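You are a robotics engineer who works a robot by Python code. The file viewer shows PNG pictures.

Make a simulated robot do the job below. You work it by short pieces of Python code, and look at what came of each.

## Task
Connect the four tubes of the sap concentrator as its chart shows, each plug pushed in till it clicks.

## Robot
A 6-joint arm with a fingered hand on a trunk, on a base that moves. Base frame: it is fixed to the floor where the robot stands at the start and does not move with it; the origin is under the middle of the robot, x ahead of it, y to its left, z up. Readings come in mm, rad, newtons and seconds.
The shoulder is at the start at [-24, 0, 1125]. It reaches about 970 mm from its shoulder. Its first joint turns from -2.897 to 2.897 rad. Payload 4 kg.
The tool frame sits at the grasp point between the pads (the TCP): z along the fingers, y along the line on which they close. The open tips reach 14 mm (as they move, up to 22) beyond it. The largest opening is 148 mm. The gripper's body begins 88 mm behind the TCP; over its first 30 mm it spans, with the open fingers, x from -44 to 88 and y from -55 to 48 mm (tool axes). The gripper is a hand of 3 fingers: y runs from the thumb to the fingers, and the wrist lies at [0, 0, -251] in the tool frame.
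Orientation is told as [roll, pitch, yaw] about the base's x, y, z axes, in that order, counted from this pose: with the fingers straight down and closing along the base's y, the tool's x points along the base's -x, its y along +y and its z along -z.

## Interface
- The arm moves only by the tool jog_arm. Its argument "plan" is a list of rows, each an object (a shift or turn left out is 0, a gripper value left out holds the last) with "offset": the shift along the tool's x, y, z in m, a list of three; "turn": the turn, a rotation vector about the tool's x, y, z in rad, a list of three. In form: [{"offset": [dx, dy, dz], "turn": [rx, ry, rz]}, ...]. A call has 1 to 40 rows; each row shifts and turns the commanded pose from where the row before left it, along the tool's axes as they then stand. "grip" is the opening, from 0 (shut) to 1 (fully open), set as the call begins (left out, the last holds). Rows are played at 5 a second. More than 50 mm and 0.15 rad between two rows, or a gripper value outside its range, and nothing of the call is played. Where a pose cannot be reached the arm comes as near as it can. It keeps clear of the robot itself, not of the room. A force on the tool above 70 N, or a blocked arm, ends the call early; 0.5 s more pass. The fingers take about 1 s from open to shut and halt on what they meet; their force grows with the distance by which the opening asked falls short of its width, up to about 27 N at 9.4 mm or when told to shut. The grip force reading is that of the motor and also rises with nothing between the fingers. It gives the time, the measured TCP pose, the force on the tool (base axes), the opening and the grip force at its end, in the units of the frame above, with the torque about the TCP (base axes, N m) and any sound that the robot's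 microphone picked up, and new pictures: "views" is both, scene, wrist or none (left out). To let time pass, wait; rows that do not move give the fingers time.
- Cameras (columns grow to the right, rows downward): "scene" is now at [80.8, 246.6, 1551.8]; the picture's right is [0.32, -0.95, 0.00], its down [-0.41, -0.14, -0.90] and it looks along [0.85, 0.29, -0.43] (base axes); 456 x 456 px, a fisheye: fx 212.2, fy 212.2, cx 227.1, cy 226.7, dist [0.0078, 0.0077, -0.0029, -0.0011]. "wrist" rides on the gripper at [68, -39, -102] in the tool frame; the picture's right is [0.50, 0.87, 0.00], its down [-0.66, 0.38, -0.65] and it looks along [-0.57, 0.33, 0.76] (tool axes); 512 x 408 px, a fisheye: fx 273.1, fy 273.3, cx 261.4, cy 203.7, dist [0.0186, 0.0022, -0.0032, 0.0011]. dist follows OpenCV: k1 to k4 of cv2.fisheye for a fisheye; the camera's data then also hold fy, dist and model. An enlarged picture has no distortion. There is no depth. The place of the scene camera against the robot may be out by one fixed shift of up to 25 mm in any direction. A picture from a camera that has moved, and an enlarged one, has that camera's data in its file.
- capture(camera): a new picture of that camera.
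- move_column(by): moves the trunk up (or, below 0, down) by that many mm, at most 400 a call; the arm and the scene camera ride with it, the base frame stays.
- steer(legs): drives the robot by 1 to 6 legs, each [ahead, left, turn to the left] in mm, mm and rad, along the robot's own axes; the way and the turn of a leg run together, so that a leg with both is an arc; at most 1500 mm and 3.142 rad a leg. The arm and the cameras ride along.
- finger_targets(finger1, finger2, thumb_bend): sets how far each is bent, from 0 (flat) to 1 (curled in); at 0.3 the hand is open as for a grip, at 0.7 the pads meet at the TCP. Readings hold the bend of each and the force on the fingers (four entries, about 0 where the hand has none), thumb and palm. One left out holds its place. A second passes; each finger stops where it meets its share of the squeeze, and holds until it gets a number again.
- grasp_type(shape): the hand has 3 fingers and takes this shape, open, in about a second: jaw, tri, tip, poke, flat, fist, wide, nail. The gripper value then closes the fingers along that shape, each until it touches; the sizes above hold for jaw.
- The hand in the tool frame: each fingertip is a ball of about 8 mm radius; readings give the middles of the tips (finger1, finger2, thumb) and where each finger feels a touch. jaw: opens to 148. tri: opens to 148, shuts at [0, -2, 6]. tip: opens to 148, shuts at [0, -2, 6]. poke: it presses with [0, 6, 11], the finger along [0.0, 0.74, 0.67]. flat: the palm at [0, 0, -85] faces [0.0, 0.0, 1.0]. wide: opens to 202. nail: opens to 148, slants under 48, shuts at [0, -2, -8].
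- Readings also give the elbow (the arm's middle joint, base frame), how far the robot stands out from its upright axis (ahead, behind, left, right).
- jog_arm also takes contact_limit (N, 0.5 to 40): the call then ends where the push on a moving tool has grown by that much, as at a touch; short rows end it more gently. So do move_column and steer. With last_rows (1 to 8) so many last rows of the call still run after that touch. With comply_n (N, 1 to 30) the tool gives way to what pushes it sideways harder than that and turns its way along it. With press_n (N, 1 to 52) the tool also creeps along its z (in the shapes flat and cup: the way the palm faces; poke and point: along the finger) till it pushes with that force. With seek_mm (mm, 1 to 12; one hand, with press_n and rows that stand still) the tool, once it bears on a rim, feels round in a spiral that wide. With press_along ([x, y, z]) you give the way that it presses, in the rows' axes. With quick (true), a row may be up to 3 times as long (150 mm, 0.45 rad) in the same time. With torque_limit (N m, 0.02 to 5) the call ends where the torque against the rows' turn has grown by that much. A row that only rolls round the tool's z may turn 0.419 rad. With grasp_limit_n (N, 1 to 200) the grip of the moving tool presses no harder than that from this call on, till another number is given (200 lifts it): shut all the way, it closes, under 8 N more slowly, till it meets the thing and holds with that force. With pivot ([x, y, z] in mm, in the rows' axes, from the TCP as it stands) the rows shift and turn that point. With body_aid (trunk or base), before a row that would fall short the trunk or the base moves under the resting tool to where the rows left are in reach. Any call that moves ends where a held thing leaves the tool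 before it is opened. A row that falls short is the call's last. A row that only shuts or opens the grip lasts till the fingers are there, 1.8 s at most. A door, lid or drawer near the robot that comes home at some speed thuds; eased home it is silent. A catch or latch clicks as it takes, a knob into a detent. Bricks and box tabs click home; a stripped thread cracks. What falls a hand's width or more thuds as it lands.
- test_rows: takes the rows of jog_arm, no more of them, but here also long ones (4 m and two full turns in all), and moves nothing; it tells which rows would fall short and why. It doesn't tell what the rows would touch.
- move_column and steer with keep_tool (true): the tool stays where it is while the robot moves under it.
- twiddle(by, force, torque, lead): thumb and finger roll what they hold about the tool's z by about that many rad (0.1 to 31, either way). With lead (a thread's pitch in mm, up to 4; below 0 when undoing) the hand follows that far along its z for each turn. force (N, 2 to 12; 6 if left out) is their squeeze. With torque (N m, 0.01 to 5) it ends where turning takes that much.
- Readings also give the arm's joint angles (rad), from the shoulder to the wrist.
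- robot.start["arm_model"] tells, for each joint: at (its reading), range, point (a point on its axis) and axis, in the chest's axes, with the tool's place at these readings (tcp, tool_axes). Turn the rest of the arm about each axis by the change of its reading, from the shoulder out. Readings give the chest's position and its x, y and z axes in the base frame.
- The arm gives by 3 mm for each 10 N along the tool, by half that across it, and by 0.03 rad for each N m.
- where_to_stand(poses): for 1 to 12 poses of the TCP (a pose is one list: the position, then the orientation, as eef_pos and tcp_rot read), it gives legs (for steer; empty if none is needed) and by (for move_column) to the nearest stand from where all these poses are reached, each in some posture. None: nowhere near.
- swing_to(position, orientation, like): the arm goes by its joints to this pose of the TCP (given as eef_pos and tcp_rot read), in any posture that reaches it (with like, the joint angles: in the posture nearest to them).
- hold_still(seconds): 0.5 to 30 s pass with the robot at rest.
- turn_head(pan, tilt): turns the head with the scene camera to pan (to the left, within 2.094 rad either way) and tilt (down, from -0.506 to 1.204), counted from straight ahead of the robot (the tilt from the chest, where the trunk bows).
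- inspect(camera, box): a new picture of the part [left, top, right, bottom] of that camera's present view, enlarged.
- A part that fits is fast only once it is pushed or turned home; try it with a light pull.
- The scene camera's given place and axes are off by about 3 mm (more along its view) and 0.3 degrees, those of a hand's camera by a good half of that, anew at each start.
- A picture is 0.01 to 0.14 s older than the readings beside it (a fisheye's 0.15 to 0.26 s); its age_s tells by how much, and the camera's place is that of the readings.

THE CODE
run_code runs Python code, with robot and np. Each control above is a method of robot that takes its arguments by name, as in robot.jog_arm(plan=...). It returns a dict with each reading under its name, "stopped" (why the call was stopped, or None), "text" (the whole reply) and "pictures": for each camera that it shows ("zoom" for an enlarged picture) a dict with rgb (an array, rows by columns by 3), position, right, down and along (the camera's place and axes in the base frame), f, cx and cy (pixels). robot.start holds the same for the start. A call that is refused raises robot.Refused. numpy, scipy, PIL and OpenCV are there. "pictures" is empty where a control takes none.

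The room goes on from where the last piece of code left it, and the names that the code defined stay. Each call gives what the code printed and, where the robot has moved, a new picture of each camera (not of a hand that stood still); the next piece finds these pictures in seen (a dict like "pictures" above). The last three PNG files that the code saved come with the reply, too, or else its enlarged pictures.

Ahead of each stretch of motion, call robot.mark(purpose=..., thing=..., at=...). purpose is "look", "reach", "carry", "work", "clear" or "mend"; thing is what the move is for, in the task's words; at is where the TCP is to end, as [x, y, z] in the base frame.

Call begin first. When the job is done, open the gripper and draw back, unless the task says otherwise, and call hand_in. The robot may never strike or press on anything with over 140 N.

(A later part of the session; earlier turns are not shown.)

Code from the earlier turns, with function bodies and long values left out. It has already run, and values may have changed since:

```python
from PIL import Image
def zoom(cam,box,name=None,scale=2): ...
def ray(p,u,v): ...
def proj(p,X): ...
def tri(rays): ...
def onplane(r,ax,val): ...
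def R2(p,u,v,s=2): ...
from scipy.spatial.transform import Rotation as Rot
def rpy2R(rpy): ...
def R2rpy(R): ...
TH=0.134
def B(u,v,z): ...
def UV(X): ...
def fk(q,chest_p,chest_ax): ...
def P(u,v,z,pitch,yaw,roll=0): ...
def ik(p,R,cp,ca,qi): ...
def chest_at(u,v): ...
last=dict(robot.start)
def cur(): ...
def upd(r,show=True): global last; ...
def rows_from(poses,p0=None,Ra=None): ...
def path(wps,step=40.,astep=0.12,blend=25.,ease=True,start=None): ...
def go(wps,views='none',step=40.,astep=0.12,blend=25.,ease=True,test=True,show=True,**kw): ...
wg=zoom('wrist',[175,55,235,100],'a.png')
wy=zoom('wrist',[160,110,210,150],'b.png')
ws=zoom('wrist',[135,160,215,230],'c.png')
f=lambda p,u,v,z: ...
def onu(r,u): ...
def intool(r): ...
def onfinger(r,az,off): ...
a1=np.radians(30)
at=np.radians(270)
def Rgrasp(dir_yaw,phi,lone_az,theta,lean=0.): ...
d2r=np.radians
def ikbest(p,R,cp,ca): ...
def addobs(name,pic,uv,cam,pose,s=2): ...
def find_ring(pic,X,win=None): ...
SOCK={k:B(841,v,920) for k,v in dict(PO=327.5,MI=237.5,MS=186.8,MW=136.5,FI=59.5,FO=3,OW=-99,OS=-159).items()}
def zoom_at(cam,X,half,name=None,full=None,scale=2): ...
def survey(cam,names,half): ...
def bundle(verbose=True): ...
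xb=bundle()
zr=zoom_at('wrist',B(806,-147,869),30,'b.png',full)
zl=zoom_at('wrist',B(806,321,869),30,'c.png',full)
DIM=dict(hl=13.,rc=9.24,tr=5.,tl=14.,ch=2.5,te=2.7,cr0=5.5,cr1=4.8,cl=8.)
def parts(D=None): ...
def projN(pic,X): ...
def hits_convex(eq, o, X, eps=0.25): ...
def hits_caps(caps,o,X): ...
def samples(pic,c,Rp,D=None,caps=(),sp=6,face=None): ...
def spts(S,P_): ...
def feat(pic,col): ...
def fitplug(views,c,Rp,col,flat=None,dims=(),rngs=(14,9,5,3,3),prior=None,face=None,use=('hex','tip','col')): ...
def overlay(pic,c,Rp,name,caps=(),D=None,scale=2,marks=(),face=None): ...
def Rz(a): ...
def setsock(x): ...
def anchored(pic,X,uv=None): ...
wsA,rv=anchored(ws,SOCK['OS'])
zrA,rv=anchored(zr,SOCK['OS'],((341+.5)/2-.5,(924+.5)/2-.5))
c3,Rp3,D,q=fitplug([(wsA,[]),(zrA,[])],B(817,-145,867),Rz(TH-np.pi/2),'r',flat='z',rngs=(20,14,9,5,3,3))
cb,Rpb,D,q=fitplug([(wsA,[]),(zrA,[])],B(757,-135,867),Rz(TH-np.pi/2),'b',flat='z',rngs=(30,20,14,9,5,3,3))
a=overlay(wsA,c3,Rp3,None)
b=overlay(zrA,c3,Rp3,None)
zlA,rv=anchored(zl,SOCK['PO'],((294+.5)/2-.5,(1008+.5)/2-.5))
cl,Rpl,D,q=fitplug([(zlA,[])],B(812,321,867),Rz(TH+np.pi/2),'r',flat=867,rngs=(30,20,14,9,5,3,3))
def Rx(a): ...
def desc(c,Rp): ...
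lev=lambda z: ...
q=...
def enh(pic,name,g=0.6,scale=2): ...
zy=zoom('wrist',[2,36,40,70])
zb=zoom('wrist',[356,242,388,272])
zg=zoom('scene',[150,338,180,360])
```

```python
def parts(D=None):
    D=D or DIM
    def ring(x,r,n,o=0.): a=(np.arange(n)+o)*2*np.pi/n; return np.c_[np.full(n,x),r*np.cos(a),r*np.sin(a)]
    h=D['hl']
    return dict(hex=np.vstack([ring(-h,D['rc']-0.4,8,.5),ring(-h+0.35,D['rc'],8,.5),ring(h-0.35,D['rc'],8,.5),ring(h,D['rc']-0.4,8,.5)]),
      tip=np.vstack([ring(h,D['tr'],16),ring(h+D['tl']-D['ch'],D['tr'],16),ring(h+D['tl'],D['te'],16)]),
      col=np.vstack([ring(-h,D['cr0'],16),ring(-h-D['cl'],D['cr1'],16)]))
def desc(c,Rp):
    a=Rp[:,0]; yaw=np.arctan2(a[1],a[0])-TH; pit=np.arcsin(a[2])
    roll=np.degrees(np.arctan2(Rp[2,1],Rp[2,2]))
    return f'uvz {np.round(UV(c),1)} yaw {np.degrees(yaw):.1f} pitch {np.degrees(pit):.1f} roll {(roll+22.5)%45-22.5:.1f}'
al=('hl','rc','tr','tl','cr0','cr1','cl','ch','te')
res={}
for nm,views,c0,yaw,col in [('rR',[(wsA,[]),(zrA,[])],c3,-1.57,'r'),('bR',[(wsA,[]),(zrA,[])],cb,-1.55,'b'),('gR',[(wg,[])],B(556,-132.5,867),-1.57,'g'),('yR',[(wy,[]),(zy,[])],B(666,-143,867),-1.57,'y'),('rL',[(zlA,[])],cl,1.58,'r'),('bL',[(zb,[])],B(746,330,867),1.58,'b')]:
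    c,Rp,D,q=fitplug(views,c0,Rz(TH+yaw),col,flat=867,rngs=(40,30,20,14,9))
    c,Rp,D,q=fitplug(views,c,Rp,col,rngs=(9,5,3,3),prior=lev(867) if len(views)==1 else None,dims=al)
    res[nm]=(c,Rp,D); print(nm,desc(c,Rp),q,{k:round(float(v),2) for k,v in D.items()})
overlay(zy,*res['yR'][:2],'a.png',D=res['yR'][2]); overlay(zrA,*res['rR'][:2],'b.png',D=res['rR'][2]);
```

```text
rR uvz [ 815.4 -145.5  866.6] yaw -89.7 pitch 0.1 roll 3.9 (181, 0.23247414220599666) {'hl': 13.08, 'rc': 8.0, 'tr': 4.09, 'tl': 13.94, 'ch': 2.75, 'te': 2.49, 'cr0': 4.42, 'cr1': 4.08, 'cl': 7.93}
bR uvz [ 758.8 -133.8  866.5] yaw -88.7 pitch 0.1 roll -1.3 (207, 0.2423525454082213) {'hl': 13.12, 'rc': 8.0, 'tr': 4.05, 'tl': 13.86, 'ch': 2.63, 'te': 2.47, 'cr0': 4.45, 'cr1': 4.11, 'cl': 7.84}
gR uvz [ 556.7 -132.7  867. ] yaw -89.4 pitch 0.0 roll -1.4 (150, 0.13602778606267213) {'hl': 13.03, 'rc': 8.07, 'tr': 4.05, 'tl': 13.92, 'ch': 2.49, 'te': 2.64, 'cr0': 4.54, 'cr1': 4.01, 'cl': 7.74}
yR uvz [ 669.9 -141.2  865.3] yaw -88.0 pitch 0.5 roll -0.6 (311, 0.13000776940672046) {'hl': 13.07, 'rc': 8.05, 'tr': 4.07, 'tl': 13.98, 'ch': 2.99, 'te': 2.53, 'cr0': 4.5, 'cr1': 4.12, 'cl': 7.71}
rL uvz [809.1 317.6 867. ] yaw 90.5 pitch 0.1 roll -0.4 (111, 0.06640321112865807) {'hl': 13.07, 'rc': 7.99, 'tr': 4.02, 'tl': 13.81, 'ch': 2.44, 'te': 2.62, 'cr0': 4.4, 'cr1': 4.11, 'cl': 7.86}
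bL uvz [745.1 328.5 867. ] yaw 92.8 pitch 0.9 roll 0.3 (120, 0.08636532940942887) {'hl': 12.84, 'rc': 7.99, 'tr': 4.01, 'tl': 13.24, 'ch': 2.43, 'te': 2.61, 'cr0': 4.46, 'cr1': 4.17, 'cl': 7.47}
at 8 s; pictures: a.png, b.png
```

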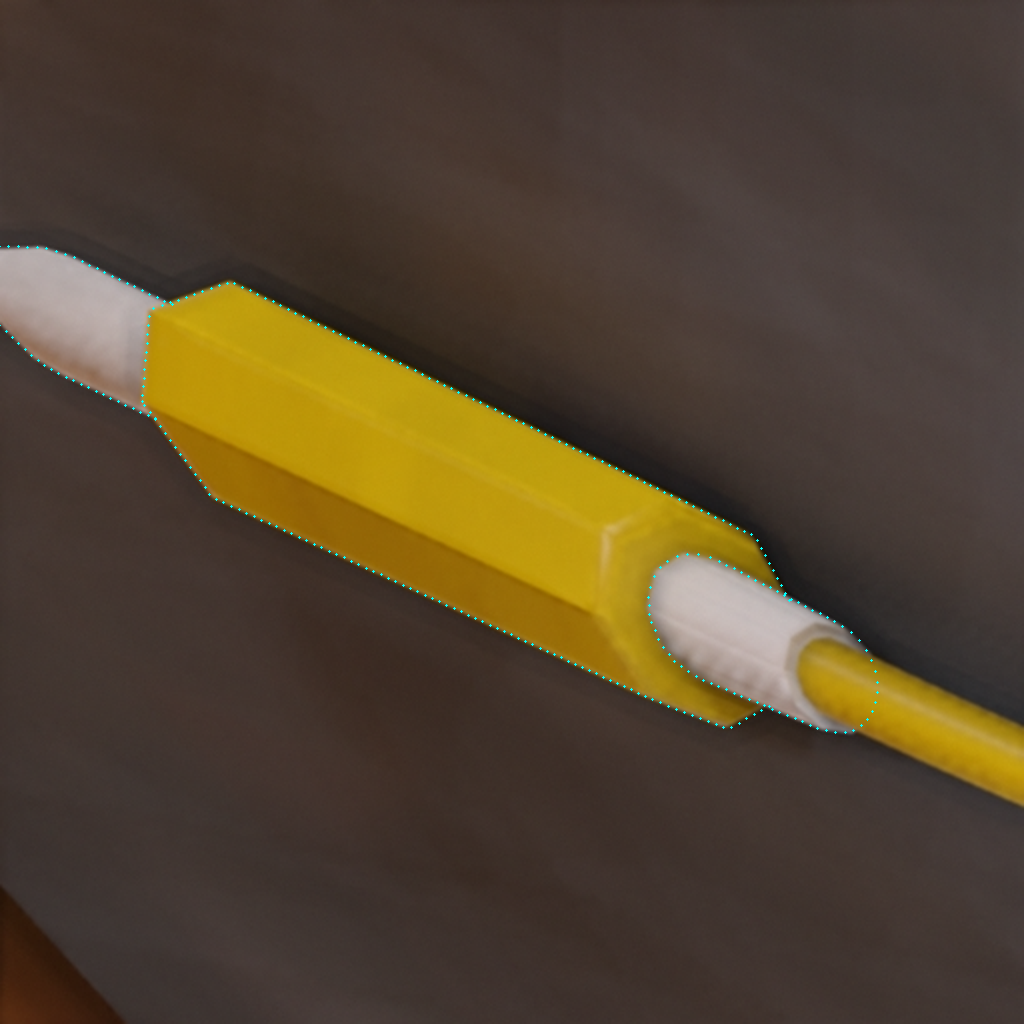

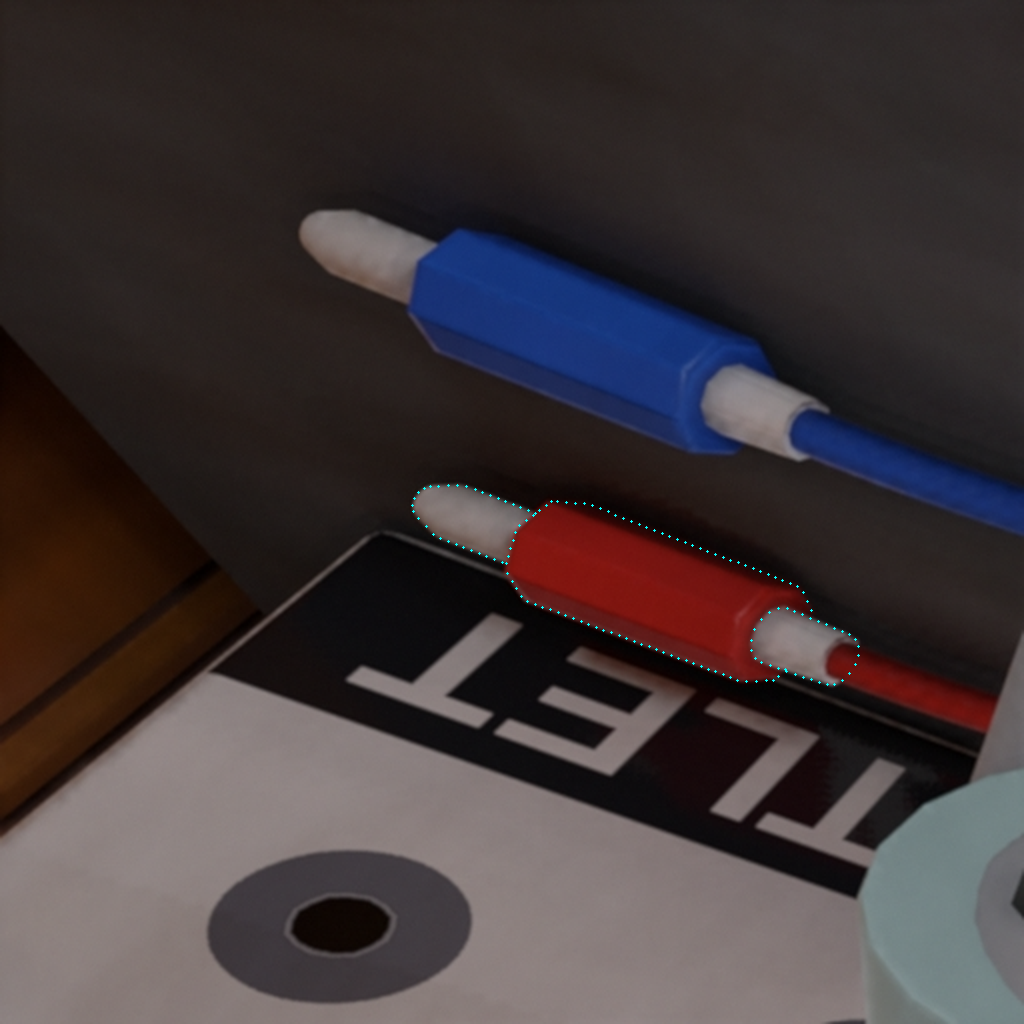

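```python
DIM.update(hl=13.05,rc=8.02,tr=4.04,tl=13.9,ch=2.6,te=2.55,cr0=4.48,cr1=4.1,cl=7.8)
robot.mark(purpose='reach',thing='red tube, right plug',at=[float(x) for x in B(830,-128,900)])
r=upd(robot.finger_targets(finger1=0.86,finger2=0.615,thumb_bend=0.615))
h5=zoom('scene',[225,255,295,325],'a.png')
h6=zoom('wrist',[170,120,350,300],'b.png')
```

```text
{'stopped': None, 'clock': 9.4, 'eef_pos': [580.7, 165.4, 947.8], 'tcp_rot': [0.004, -0.349, 0.133], 'wrist_force': [0.6, 0.8, -0.4], 'moment': [0.02, 0.02, 0.0], 'finger_gap': 32.1, 'grip_force': 0.0, 'bend': [0.61, 0.58, 0.61], 'finger forces': [0.0, 0.0, 0.0, 0.1, 0.1, 0.0], 'fingertips': [[19.6, 11.7, 8.3], [-25.9, 15.6, 9.0], [-0.6, -31.6, 9.1]], 'joint angles': [0.002, -0.115, 0.0, 2.073, 0.007, 0.628, -1.578]}
   >> ['mean force: [0.0, -0.26, 0.12]']
at 9 s; pictures: scene, wrist, a.png, b.png
```

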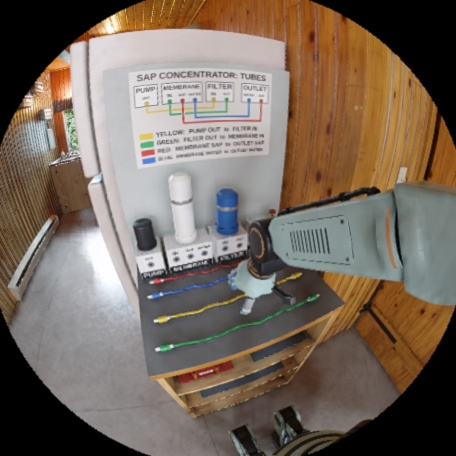

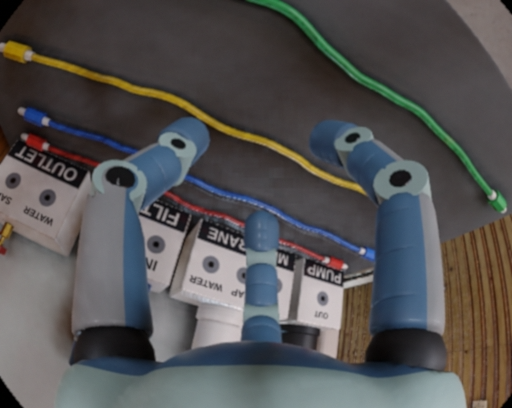

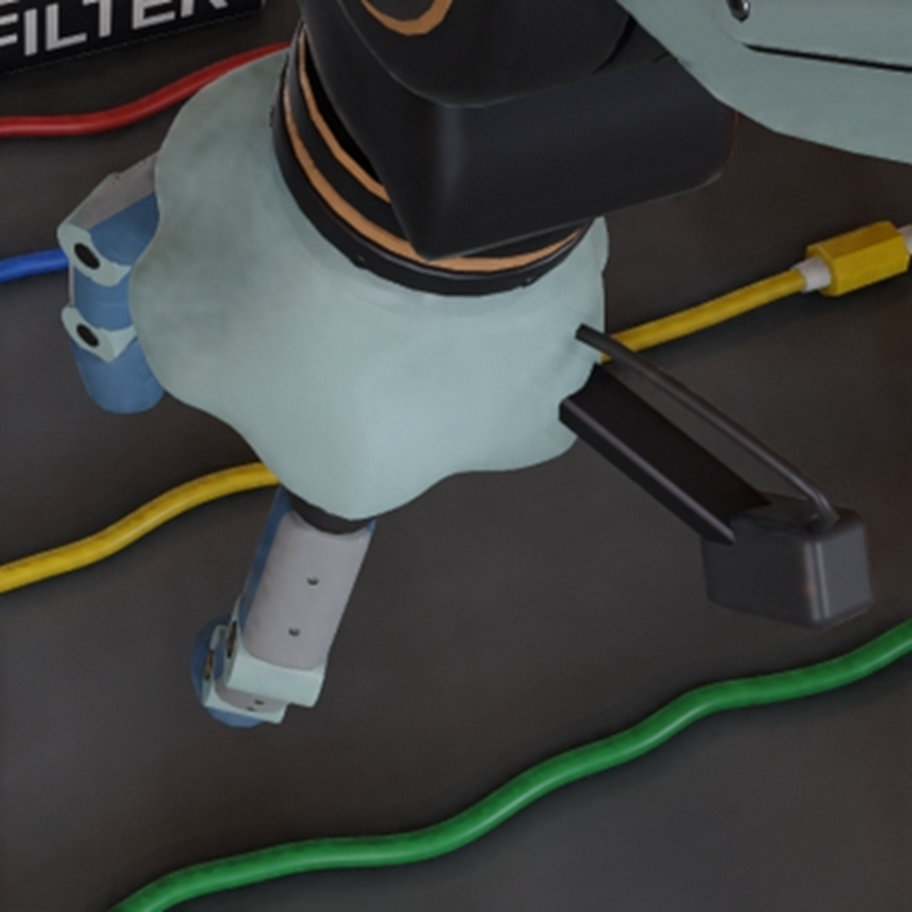

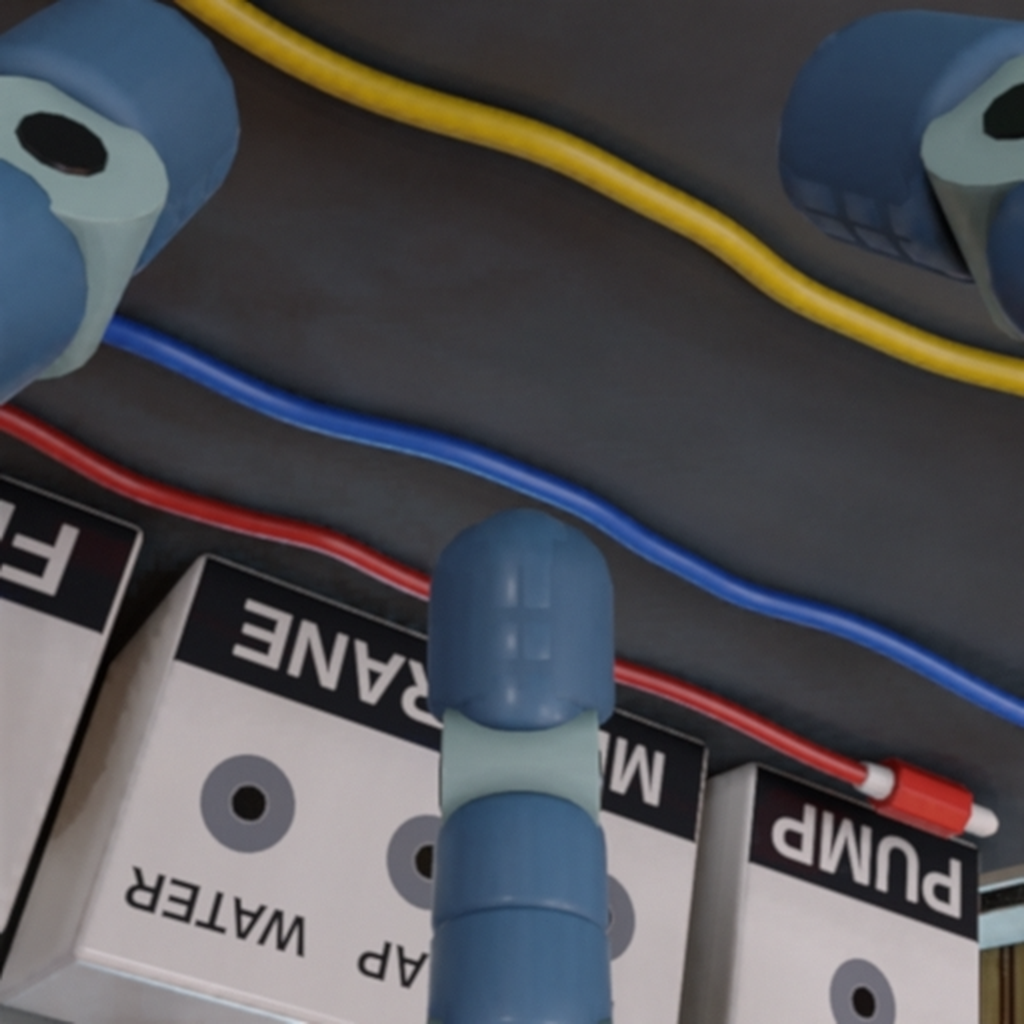

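```python
print(r['text'])
r=upd(robot.hold_still(seconds=0.5))
wF=robot.capture(camera='wrist')['pictures']['wrist']
p,R=cur()
for nm,(u,v),off,az in [('th dist',(178,143),8.5,at),('th mid',(119,177),10,at),('f1 dist',(353,138),8.5,a1),('f1 mid',(401,178),10,a1)]:
    print(nm,np.round(onfinger(ray(seen['wrist'],u,v),az,off),1))
for x in last['fingertips']: print(proj(wF,p+R@np.array(x)))
Image.fromarray(wF['rgb']).resize((1024,816)).save('a.png')
```

```text
clock: 9.4
eef_pos: [580.7, 165.4, 947.8]
tcp_rot: [0.004, -0.349, 0.133]
wrist_force: [0.6, 0.8, -0.4]
mean force: [0.0, -0.26, 0.12]
moment: [0.02, 0.02, 0.0]
finger_gap: 32.1
grip_force: 0.0
shape: fingers
bend: [0.61, 0.58, 0.61]
finger forces: [0.0, 0.0, 0.0, 0.1, 0.1, 0.0]
fingertips: [[19.6, 11.7, 8.3], [-25.9, 15.6, 9.0], [-0.6, -31.6, 9.1]]
joint angles: [0.002, -0.115, 0.0, 2.073, 0.007, 0.628, -1.578]
elbow: [192.3, 114.6, 1345.4]
trunk travel left (down, up): [-127.0, 190.0]
robot x, y, heading: [156.5, 107.0, 0.133]
stands out: [475.0, 317.0, 360.0, 260.0]
chest position: [88.9, 99.9, 984.4]
chest axes: [[0.9701, 0.1302, -0.2048], [-0.133, 0.9911, 0.0], [0.2029, 0.0272, 0.9788]]
head pan, tilt: [-0.351, 0.548]
{'stopped': None, 'clock': 9.9, 'eef_pos': [580.7, 165.4, 947.8], 'tcp_rot': [0.004, -0.349, 0.133], 'wrist_force': [0.0, 0.5, -0.4], 'moment': [-0.03, 0.0, 0.01], 'finger_gap': 10.7, 'grip_force': 0.0, 'bend': [0.78, 0.61, 0.61], 'finger forces': [0.1, 0.0, 0.0, 0.0, 0.0, 0.1], 'fingertips': [[-4.0, -2.7, -6.3], [-22.4, 12.5, 6.5], [0.7, -25.1, 6.8]], 'joint angles': [0.002, -0.115, 0.0, 2.073, 0.007, 0.628, -1.578]}
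   >> ['mean force: [-0.04, 0.02, 0.16]']
th dist [ 41.6 -10.9]
th mid [ 52.8 -43.1]
f1 dist [ 46.2 -10.9]
f1 mid [ 52.7 -43.6]
[250.87 195.9 ]
[259.97 214.57]
[214.33 152.68]
at 10 s; pictures: scene, wrist, a.png
```

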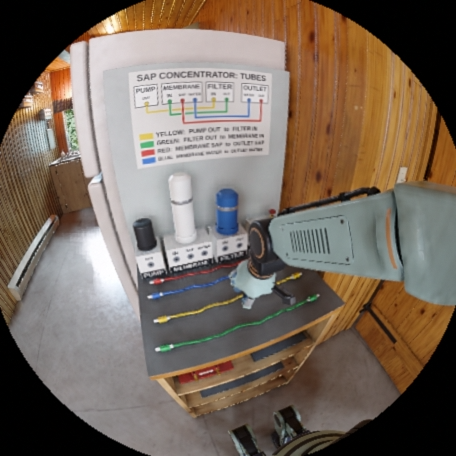

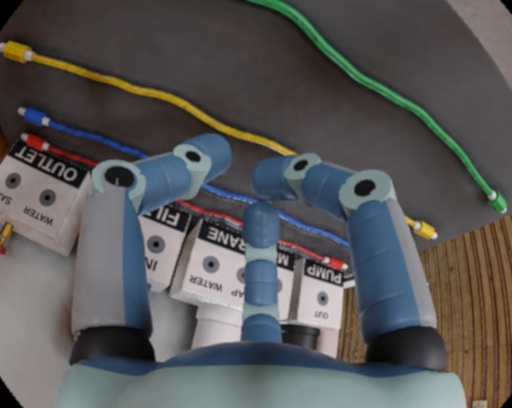

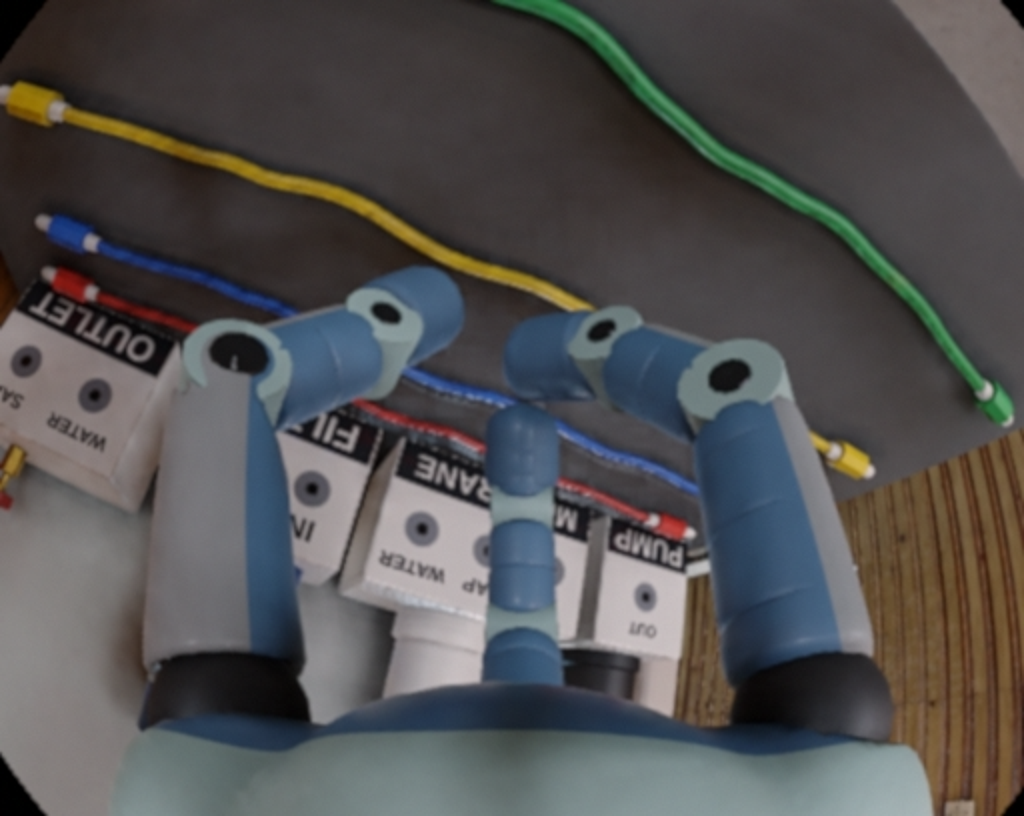

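```python
r=upd(robot.hold_still(seconds=0.6))
wG=robot.capture(camera='wrist')['pictures']['wrist']
p,R=cur()
for nm,(u,v),off,az in [('th dist',(193,156.3),8.5,at),('th mid',(119,177),10,at),('f1 dist',(301,164),8.5,a1),('f1 mid',(364.5,187.5),10,a1)]:
    print(nm,np.round(onfinger(ray(wF,u,v),az,off),1))
h6=zoom('wrist',[80,100,400,300],'b.png')
h5=zoom('wrist',[200,120,320,240],'a.png')
```

```text
{'stopped': None, 'clock': 10.5, 'eef_pos': [580.7, 165.4, 947.8], 'tcp_rot': [0.004, -0.349, 0.133], 'wrist_force': [0.5, 0.6, 0.2], 'moment': [0.02, -0.01, -0.03], 'finger_gap': 17.6, 'grip_force': 0.0, 'bend': [0.86, 0.61, 0.61], 'finger forces': [0.1, 0.1, 0.0, 0.1, 0.0, 0.0], 'fingertips': [[-13.1, -7.0, -19.3], [-22.4, 12.5, 6.5], [0.7, -25.1, 6.8]], 'joint angles': [0.002, -0.115, 0.0, 2.073, 0.007, 0.628, -1.578]}
   >> ['mean force: [0.11, 0.12, 0.06]']
th dist [ 34.2 -15.2]
th mid [ 52.8 -43.1]
f1 dist [ 23.4 -12.5]
f1 mid [ 41.6 -41.1]
at 10 s; pictures: scene, wrist, b.png, a.png
```

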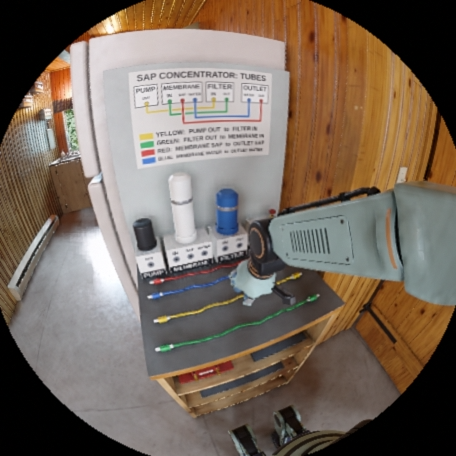

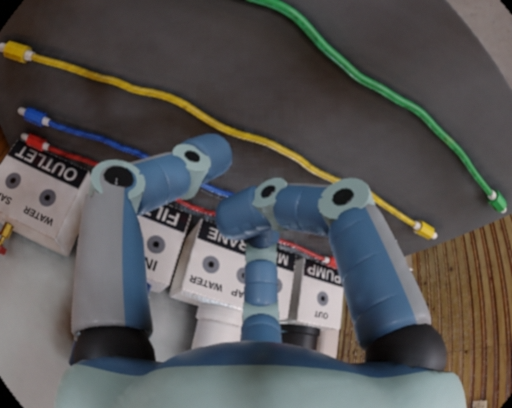

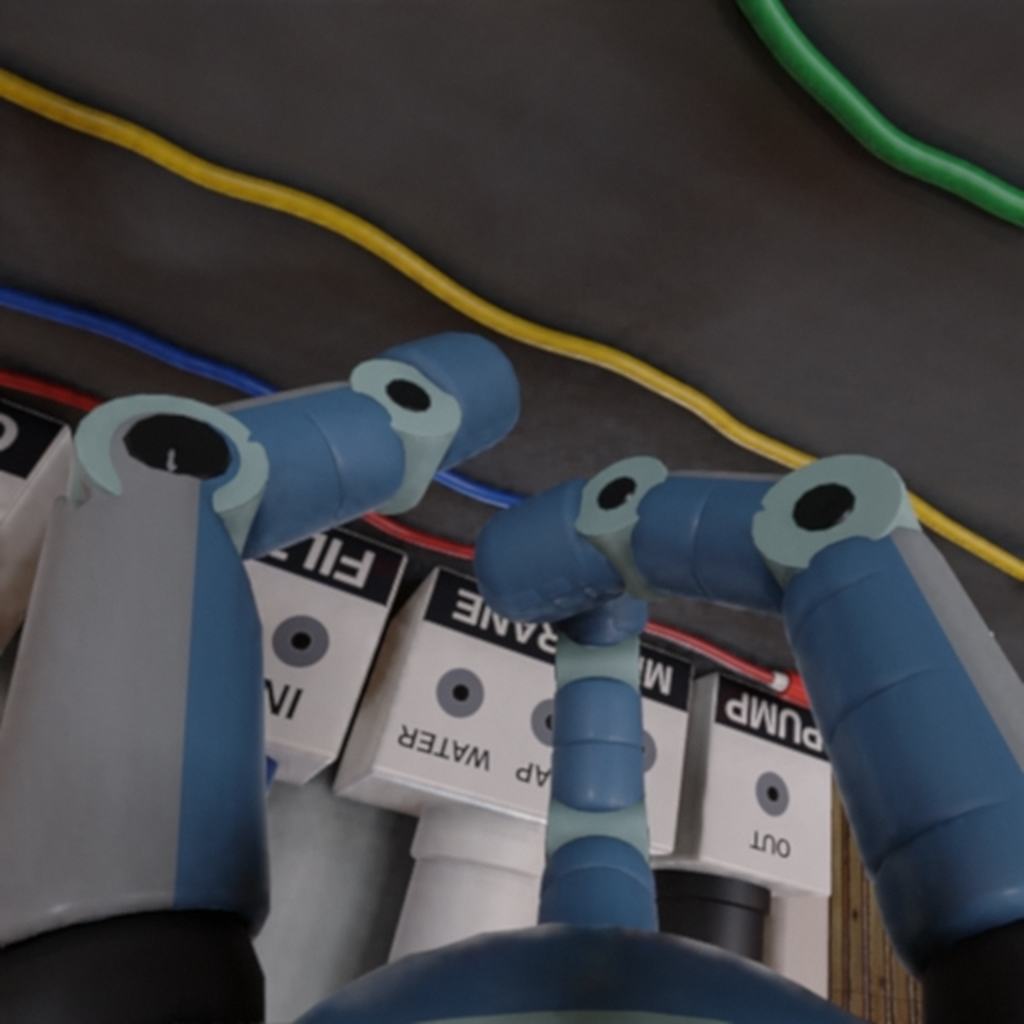

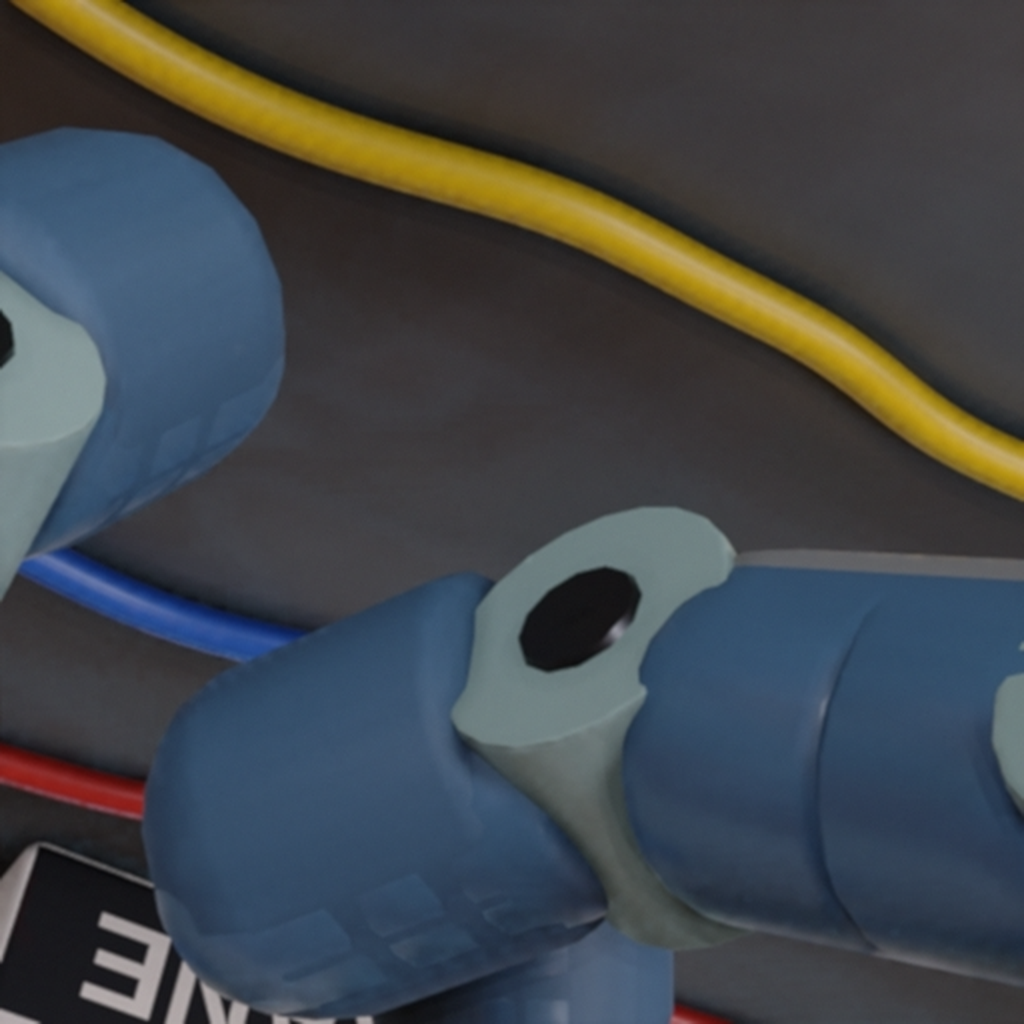

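```python
p,R=cur()
for nm,(u,v),off,az in [('th dist',(408,395),9,at),('th mid',(177,447),11,at),('f1 dist',(617,493),9,a1),('f1 mid',(824,506),10,a1)]:
    print(nm,np.round(onfinger(R2(h6,u,v),az,off),1))
FAZ=[d2r(30),d2r(150),d2r(270)]
# rough finger skeleton by tip radius: (r_tip, distal r,z, mid r,z)
SK=np.array([[-15,9,-14,37,-40],[-5,17,-13,42,-41],[25.4,34.5,-15,52.8,-43],[82,78,-15.5,66,-47]])
def skeleton(tips=None):
    out=[]
    for az,tp in zip(FAZ,tips if tips is not None else last['fingertips']):
        e=np.array([np.cos(az),np.sin(az),0]); tp=np.array(tp,float); r_=tp@e; k=[np.interp(r_,SK[:,0],SK[:,i]) for i in range(1,5)]
        dj=e*k[0]+[0,0,k[1]]; mj=e*k[2]+[0,0,k[3]]; bj=e*37+[0,0,-88]
        out+=[(tp,dj,8.6),(dj,mj,9.5),(mj,bj,11.)]
    return out
def caps_now(extra=0.8):
    p,R=cur(); return [(p+R@a,p+R@b,r_+extra) for a,b,r_ in skeleton()]
def handpts(p,R,tips=None):
    P_=[]
    for a,b,r_ in skeleton(tips):
        P_+=[(a,8.0 if r_==8.6 else r_-0.5),(b,r_)]
    for z in(-85,-136): P_+=[(np.array([48*np.cos(a),48*np.sin(a),z]),0.) for a in np.arange(16)*np.pi/8]
    P_+=[(np.array([72,-41,-107.]),15),(np.array([82,-47,-120.]),16),(np.array([0,0,-251.]),55),(np.array([0,0,-190.]),50)]
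    return [(UV(p+R@a),r_) for a,r_ in P_]
ZT=859.
def faceu(v): return xb[0]-xb[1]*(v-85)
def clear(p,R,tips=None):
    H=handpts(p,R,tips); tb=[(x[2]-r_-ZT,i) for i,(x,r_) in enumerate(H)]
    bx=[(max(faceu(x[1])-x[0],0)-r_ if x[2]<964 else min(np.hypot(max(faceu(x[1])-x[0],0),x[2]-964),faceu(x[1])+13-x[0] if x[1]>-15 else 99)-r_,i) for i,(x,r_) in enumerate(H)]
    return [(round(a,1),i) for a,i in sorted(tb)[:3]],[(round(a,1),i) for a,i in sorted(bx)[:4]]
THETA=d2r(22); BY=xb[1]
def Rv(yaw,phi,lean=0.,theta=None):
    """lean>0 lifts the finger on the plug's left"""
    return Rgrasp(yaw,phi,phi-np.pi/2,THETA if theta is None else theta,lean)
PH_R=d2r(210); PH_L=d2r(90)
tips=np.array(last['fingertips']); 
Rh=Rv(BY,PH_R); 
ph=B(829,-147,900)-Rh@tips[2]
print([UV(ph+Rh@x) for x in tips],clear(ph,Rh))
pl=B(832.7,-147,868)-Rh@tips[2]; print(clear(pl,Rh))
wps=[(ph+B(-45,25,25),Rh),(ph,Rh)]
pp=path(wps); print(len(pp),min(clear(*x)[1][0] for x in pp))
print(robot.test_rows(plan=rows_from(pp))['text'])
```

```text
th dist [ 34.5 -16.1]
th mid [ 52.8 -44.3]
f1 dist [  8.8 -21.2]
f1 mid [ 34.7 -41.1]
[array([ 821.76, -124.47,  925.29]), array([ 829.7 , -102.88,  900.73]), array([ 829., -147.,  900.])] ([(np.float64(33.0), 12), (np.float64(33.7), 6), (np.float64(43.4), 2)], [(np.float64(4.6), 6), (np.float64(5.6), 12), (np.float64(7.8), 8), (np.float64(7.9), 14)])
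([(np.float64(1.0), 12), (np.float64(1.7), 6), (np.float64(11.4), 2)], [(np.float64(0.9), 6), (np.float64(1.9), 12), (np.float64(4.1), 8), (np.float64(4.2), 14)])
10 (np.float64(4.6), 6)
every row is in reach
fingertips at the last pose, as now bent (base frame): [[830.0, -13.0, 927.0], [835.0, 8.0, 903.0], [840.0, -34.0, 903.0]]
at 10 s; pictures: scene, wrist
```

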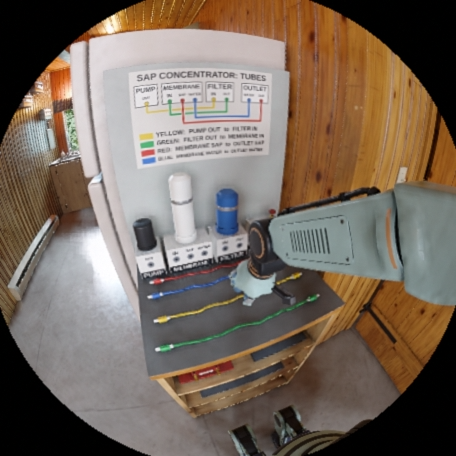

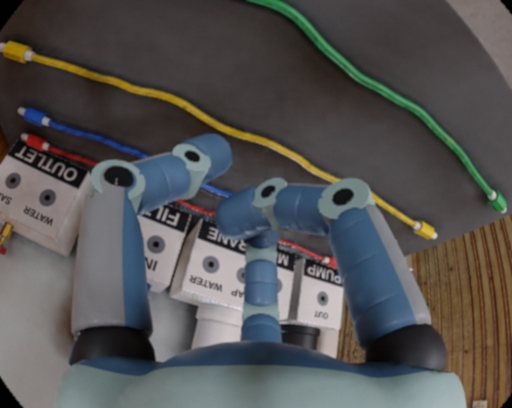

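```python
SK=np.array([[-15,8.8,-21,34.7,-41],[-5,18,-16,41,-41.5],[25.4,34.5,-16,52.8,-44],[82,78,-15.5,66,-47]])
ph=B(825,-147,897)-Rh@tips[2]
robot.mark(purpose='reach',thing='red tube, right plug',at=[float(x) for x in ph])
r=go([(ph+B(-40,25,25),Rh),(ph,Rh)],test=False)
def perr(p_,R_):
    p,R=cur(); print('pose error uvz',np.round(UV(p-p_),1),'rot mrad',np.round(UV(Rot.from_matrix(R@R_.T).as_rotvec())*1e3,1))
perr(ph,Rh); print(r['chest position'])
```

```text
{'stopped': None, 'clock': 12.9, 'eef_pos': [823.3, -16.4, 899.4], 'tcp_rot': [-0.199, -0.331, 0.7], 'wrist_force': [-0.5, 0.4, -0.6], 'moment': [-0.04, 0.01, 0.0], 'finger_gap': 9.2, 'grip_force': 0.0, 'bend': [0.86, 0.61, 0.62], 'finger forces': [0.1, 0.0, 0.1, 0.0, 0.0, 0.1], 'fingertips': [[-13.1, -7.0, -19.3], [-22.4, 12.5, 6.5], [0.1, -17.0, -0.8]], 'joint angles': [0.375, 0.581, 0.0, 1.161, 0.278, 0.864, -2.602]}
   >> ["joints allow a turn about the tool's z of: [5.585, -0.349]"]
pose error uvz [ 2.5 -1.2  0.6] rot mrad [ 0.6 -0.3  2.2]
[88.9, 100.0, 984.4]
at 13 s; pictures: scene, wrist
```

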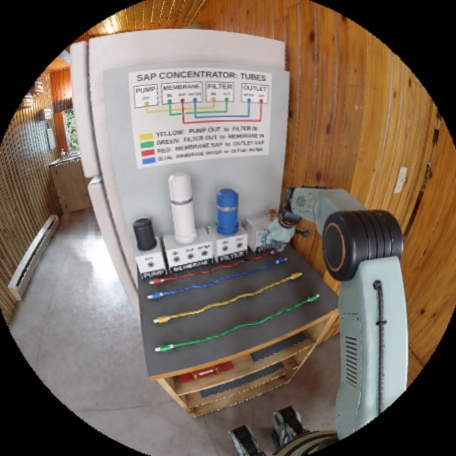

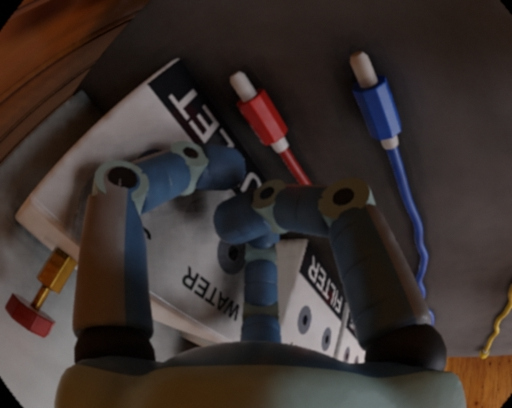

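```python
print(r['text'])
def enh(pic,name,g=0.6,scale=2):
    im=(255*(pic['rgb']/255.)**g).astype(np.uint8); Image.fromarray(im).resize((im.shape[1]*scale,im.shape[0]*scale),Image.LANCZOS).save(name)
z1=zoom('wrist',[90,50,330,290]); enh(z1,'a.png')
z2=zoom('scene',[245,205,305,265]); enh(z2,'b.png')
z3=zoom('wrist',[200,55,320,175])
c,Rp,D,q=fitplug([(z3,[])],res['rR'][0],res['rR'][1],'r',flat='z',rngs=(30,20,14,9,5,3,3)); print(desc(c,Rp),q)
overlay(z3,c,Rp,'c.png');
p,R=cur(); print([UV(p+R@np.array(x)) for x in last['fingertips']])
```

```text
clock: 12.9
eef_pos: [823.3, -16.4, 899.4]
tcp_rot: [-0.199, -0.331, 0.7]
wrist_force: [-0.5, 0.4, -0.6]
moment: [-0.04, 0.01, 0.0]
finger_gap: 9.2
grip_force: 0.0
shape: fingers
bend: [0.86, 0.61, 0.62]
finger forces: [0.1, 0.0, 0.1, 0.0, 0.0, 0.1]
fingertips: [[-13.1, -7.0, -19.3], [-22.4, 12.5, 6.5], [0.1, -17.0, -0.8]]
joint angles: [0.375, 0.581, 0.0, 1.161, 0.278, 0.864, -2.602]
elbow: [402.5, 54.3, 1217.1]
joints allow a turn about the tool's z of: [5.585, -0.349]
trunk travel left (down, up): [-127.0, 190.0]
robot x, y, heading: [156.5, 107.0, 0.133]
stands out: [675.0, 317.0, 360.0, 310.0]
chest position: [88.9, 100.0, 984.4]
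chest axes: [[0.9701, 0.1302, -0.2047], [-0.133, 0.9911, 0.0], [0.2029, 0.0273, 0.9788]]
head pan, tilt: [-0.351, 0.55]
uvz [ 814.3 -144.1  866.6] yaw -89.3 pitch 0.1 roll 3.9 (176, 0.296126066175298)
[array([ 820.25, -125.71,  922.86]), array([ 828.15, -104.09,  898.32]), array([ 821.36, -140.95,  903.29])]
at 13 s; pictures: a.png, b.png, c.png
```

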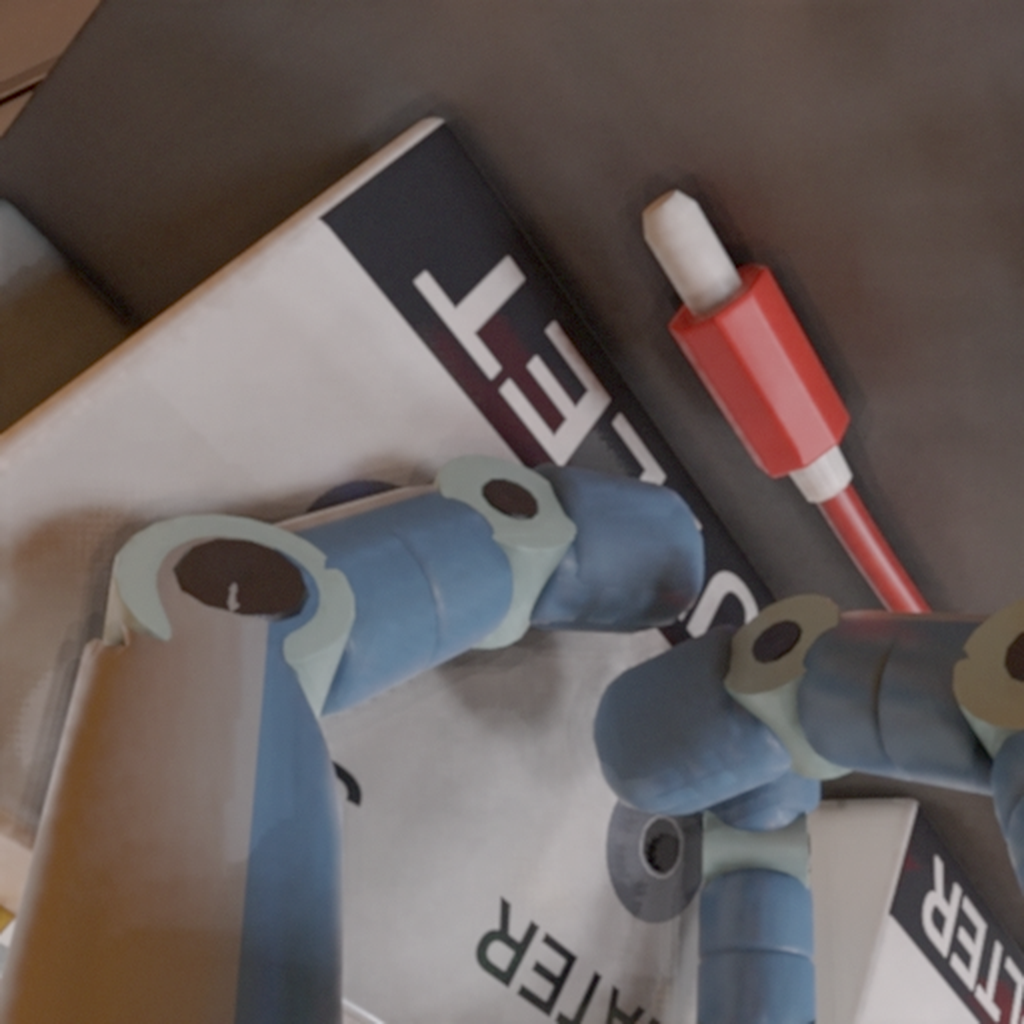

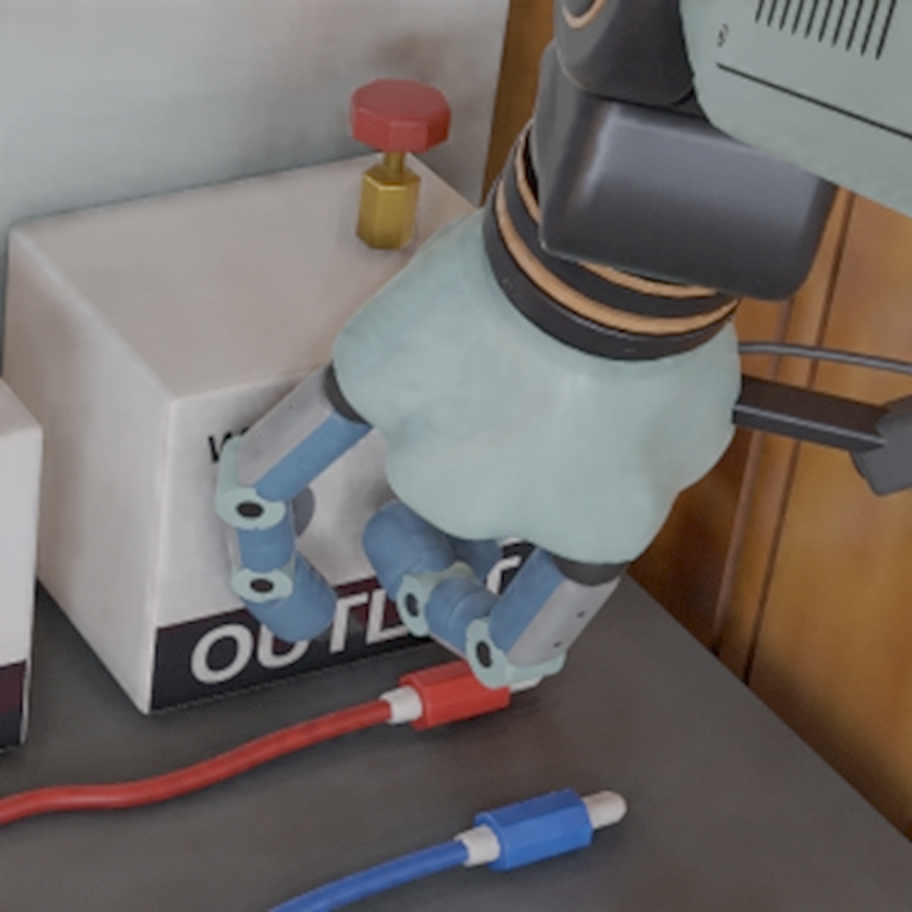

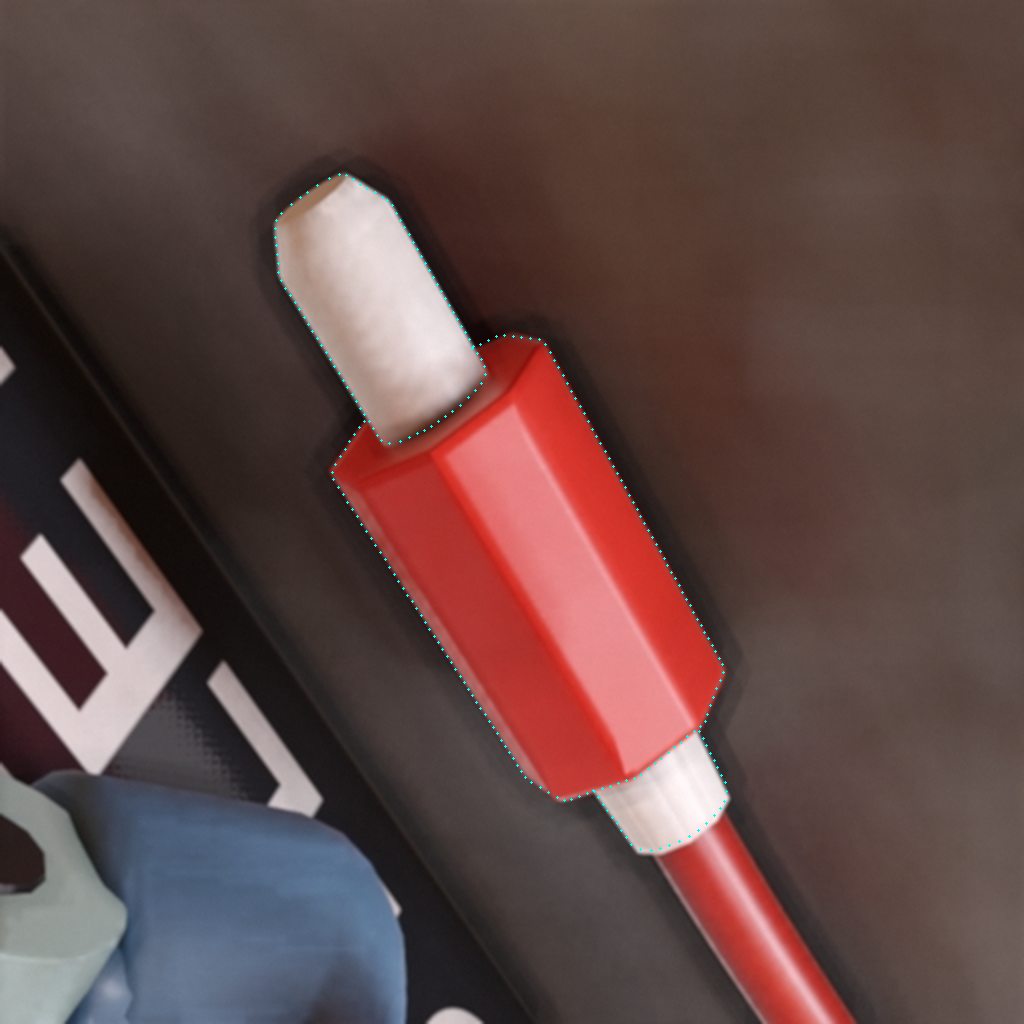

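```python
r=upd(robot.hold_still(seconds=0.5))
wH=robot.capture(camera='wrist')['pictures']['wrist']
p,R=cur()
for nm,(u,v),off,az in [('th dist',(511,497),9,at),('th mid',(241,577),11,at),('f1 dist',(777,641),9,a1)]:
    print(nm,np.round(onfinger(R2(z1,u,v),az,off),1))
```

```text
{'stopped': None, 'clock': 13.4, 'eef_pos': [823.2, -16.1, 899.4], 'tcp_rot': [-0.201, -0.334, 0.699], 'wrist_force': [0.9, -1.1, -0.2], 'moment': [0.01, 0.04, 0.01], 'finger_gap': 9.2, 'grip_force': 0.0, 'bend': [0.86, 0.61, 0.62], 'finger forces': [0.0, 0.0, 0.1, 0.0, 0.1, 0.1], 'fingertips': [[-13.1, -7.0, -19.3], [-22.4, 12.5, 6.5], [0.1, -17.0, -0.8]], 'joint angles': [0.374, 0.579, 0.0, 1.164, 0.279, 0.859, -2.602]}
   >> ['mean force: [0.3, -0.23, -0.2]']
th dist [ 35.9 -12.4]
th mid [ 52.6 -42.3]
f1 dist [  8.2 -20.4]
at 13 s; pictures: scene, wrist
```

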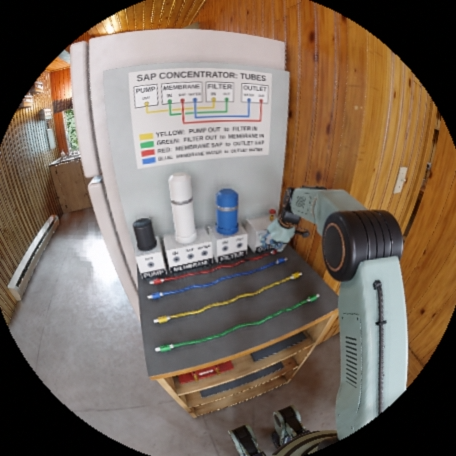

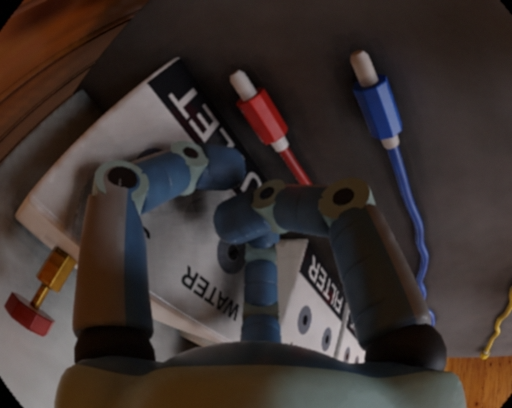

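```python
robot.mark(purpose='mend',thing='thumb shape for the red plug',at=last['eef_pos'])
r=upd(robot.finger_targets(thumb_bend=0.605))
p,R=cur(); print([UV(p+R@np.array(x)) for x in last['fingertips']])
```

```text
{'stopped': None, 'clock': 14.2, 'eef_pos': [823.2, -16.2, 899.4], 'tcp_rot': [-0.201, -0.334, 0.699], 'wrist_force': [-0.1, 0.4, 0.6], 'moment': [-0.01, -0.01, -0.02], 'finger_gap': 9.8, 'grip_force': 0.0, 'bend': [0.86, 0.61, 0.61], 'finger forces': [0.1, 0.0, 0.0, 0.0, 0.0, 0.0], 'fingertips': [[-13.1, -7.0, -19.3], [-22.4, 12.5, 6.5], [0.6, -18.2, -0.9]], 'joint angles': [0.374, 0.579, 0.0, 1.164, 0.279, 0.859, -2.602]}
   >> ['mean force: [-0.12, -0.14, -0.08]']
[array([ 820.1 , -125.51,  922.88]), array([ 828.12, -103.9 ,  898.37]), array([ 821.38, -142.04,  903.47])]
at 14 s; pictures: scene, wrist
```

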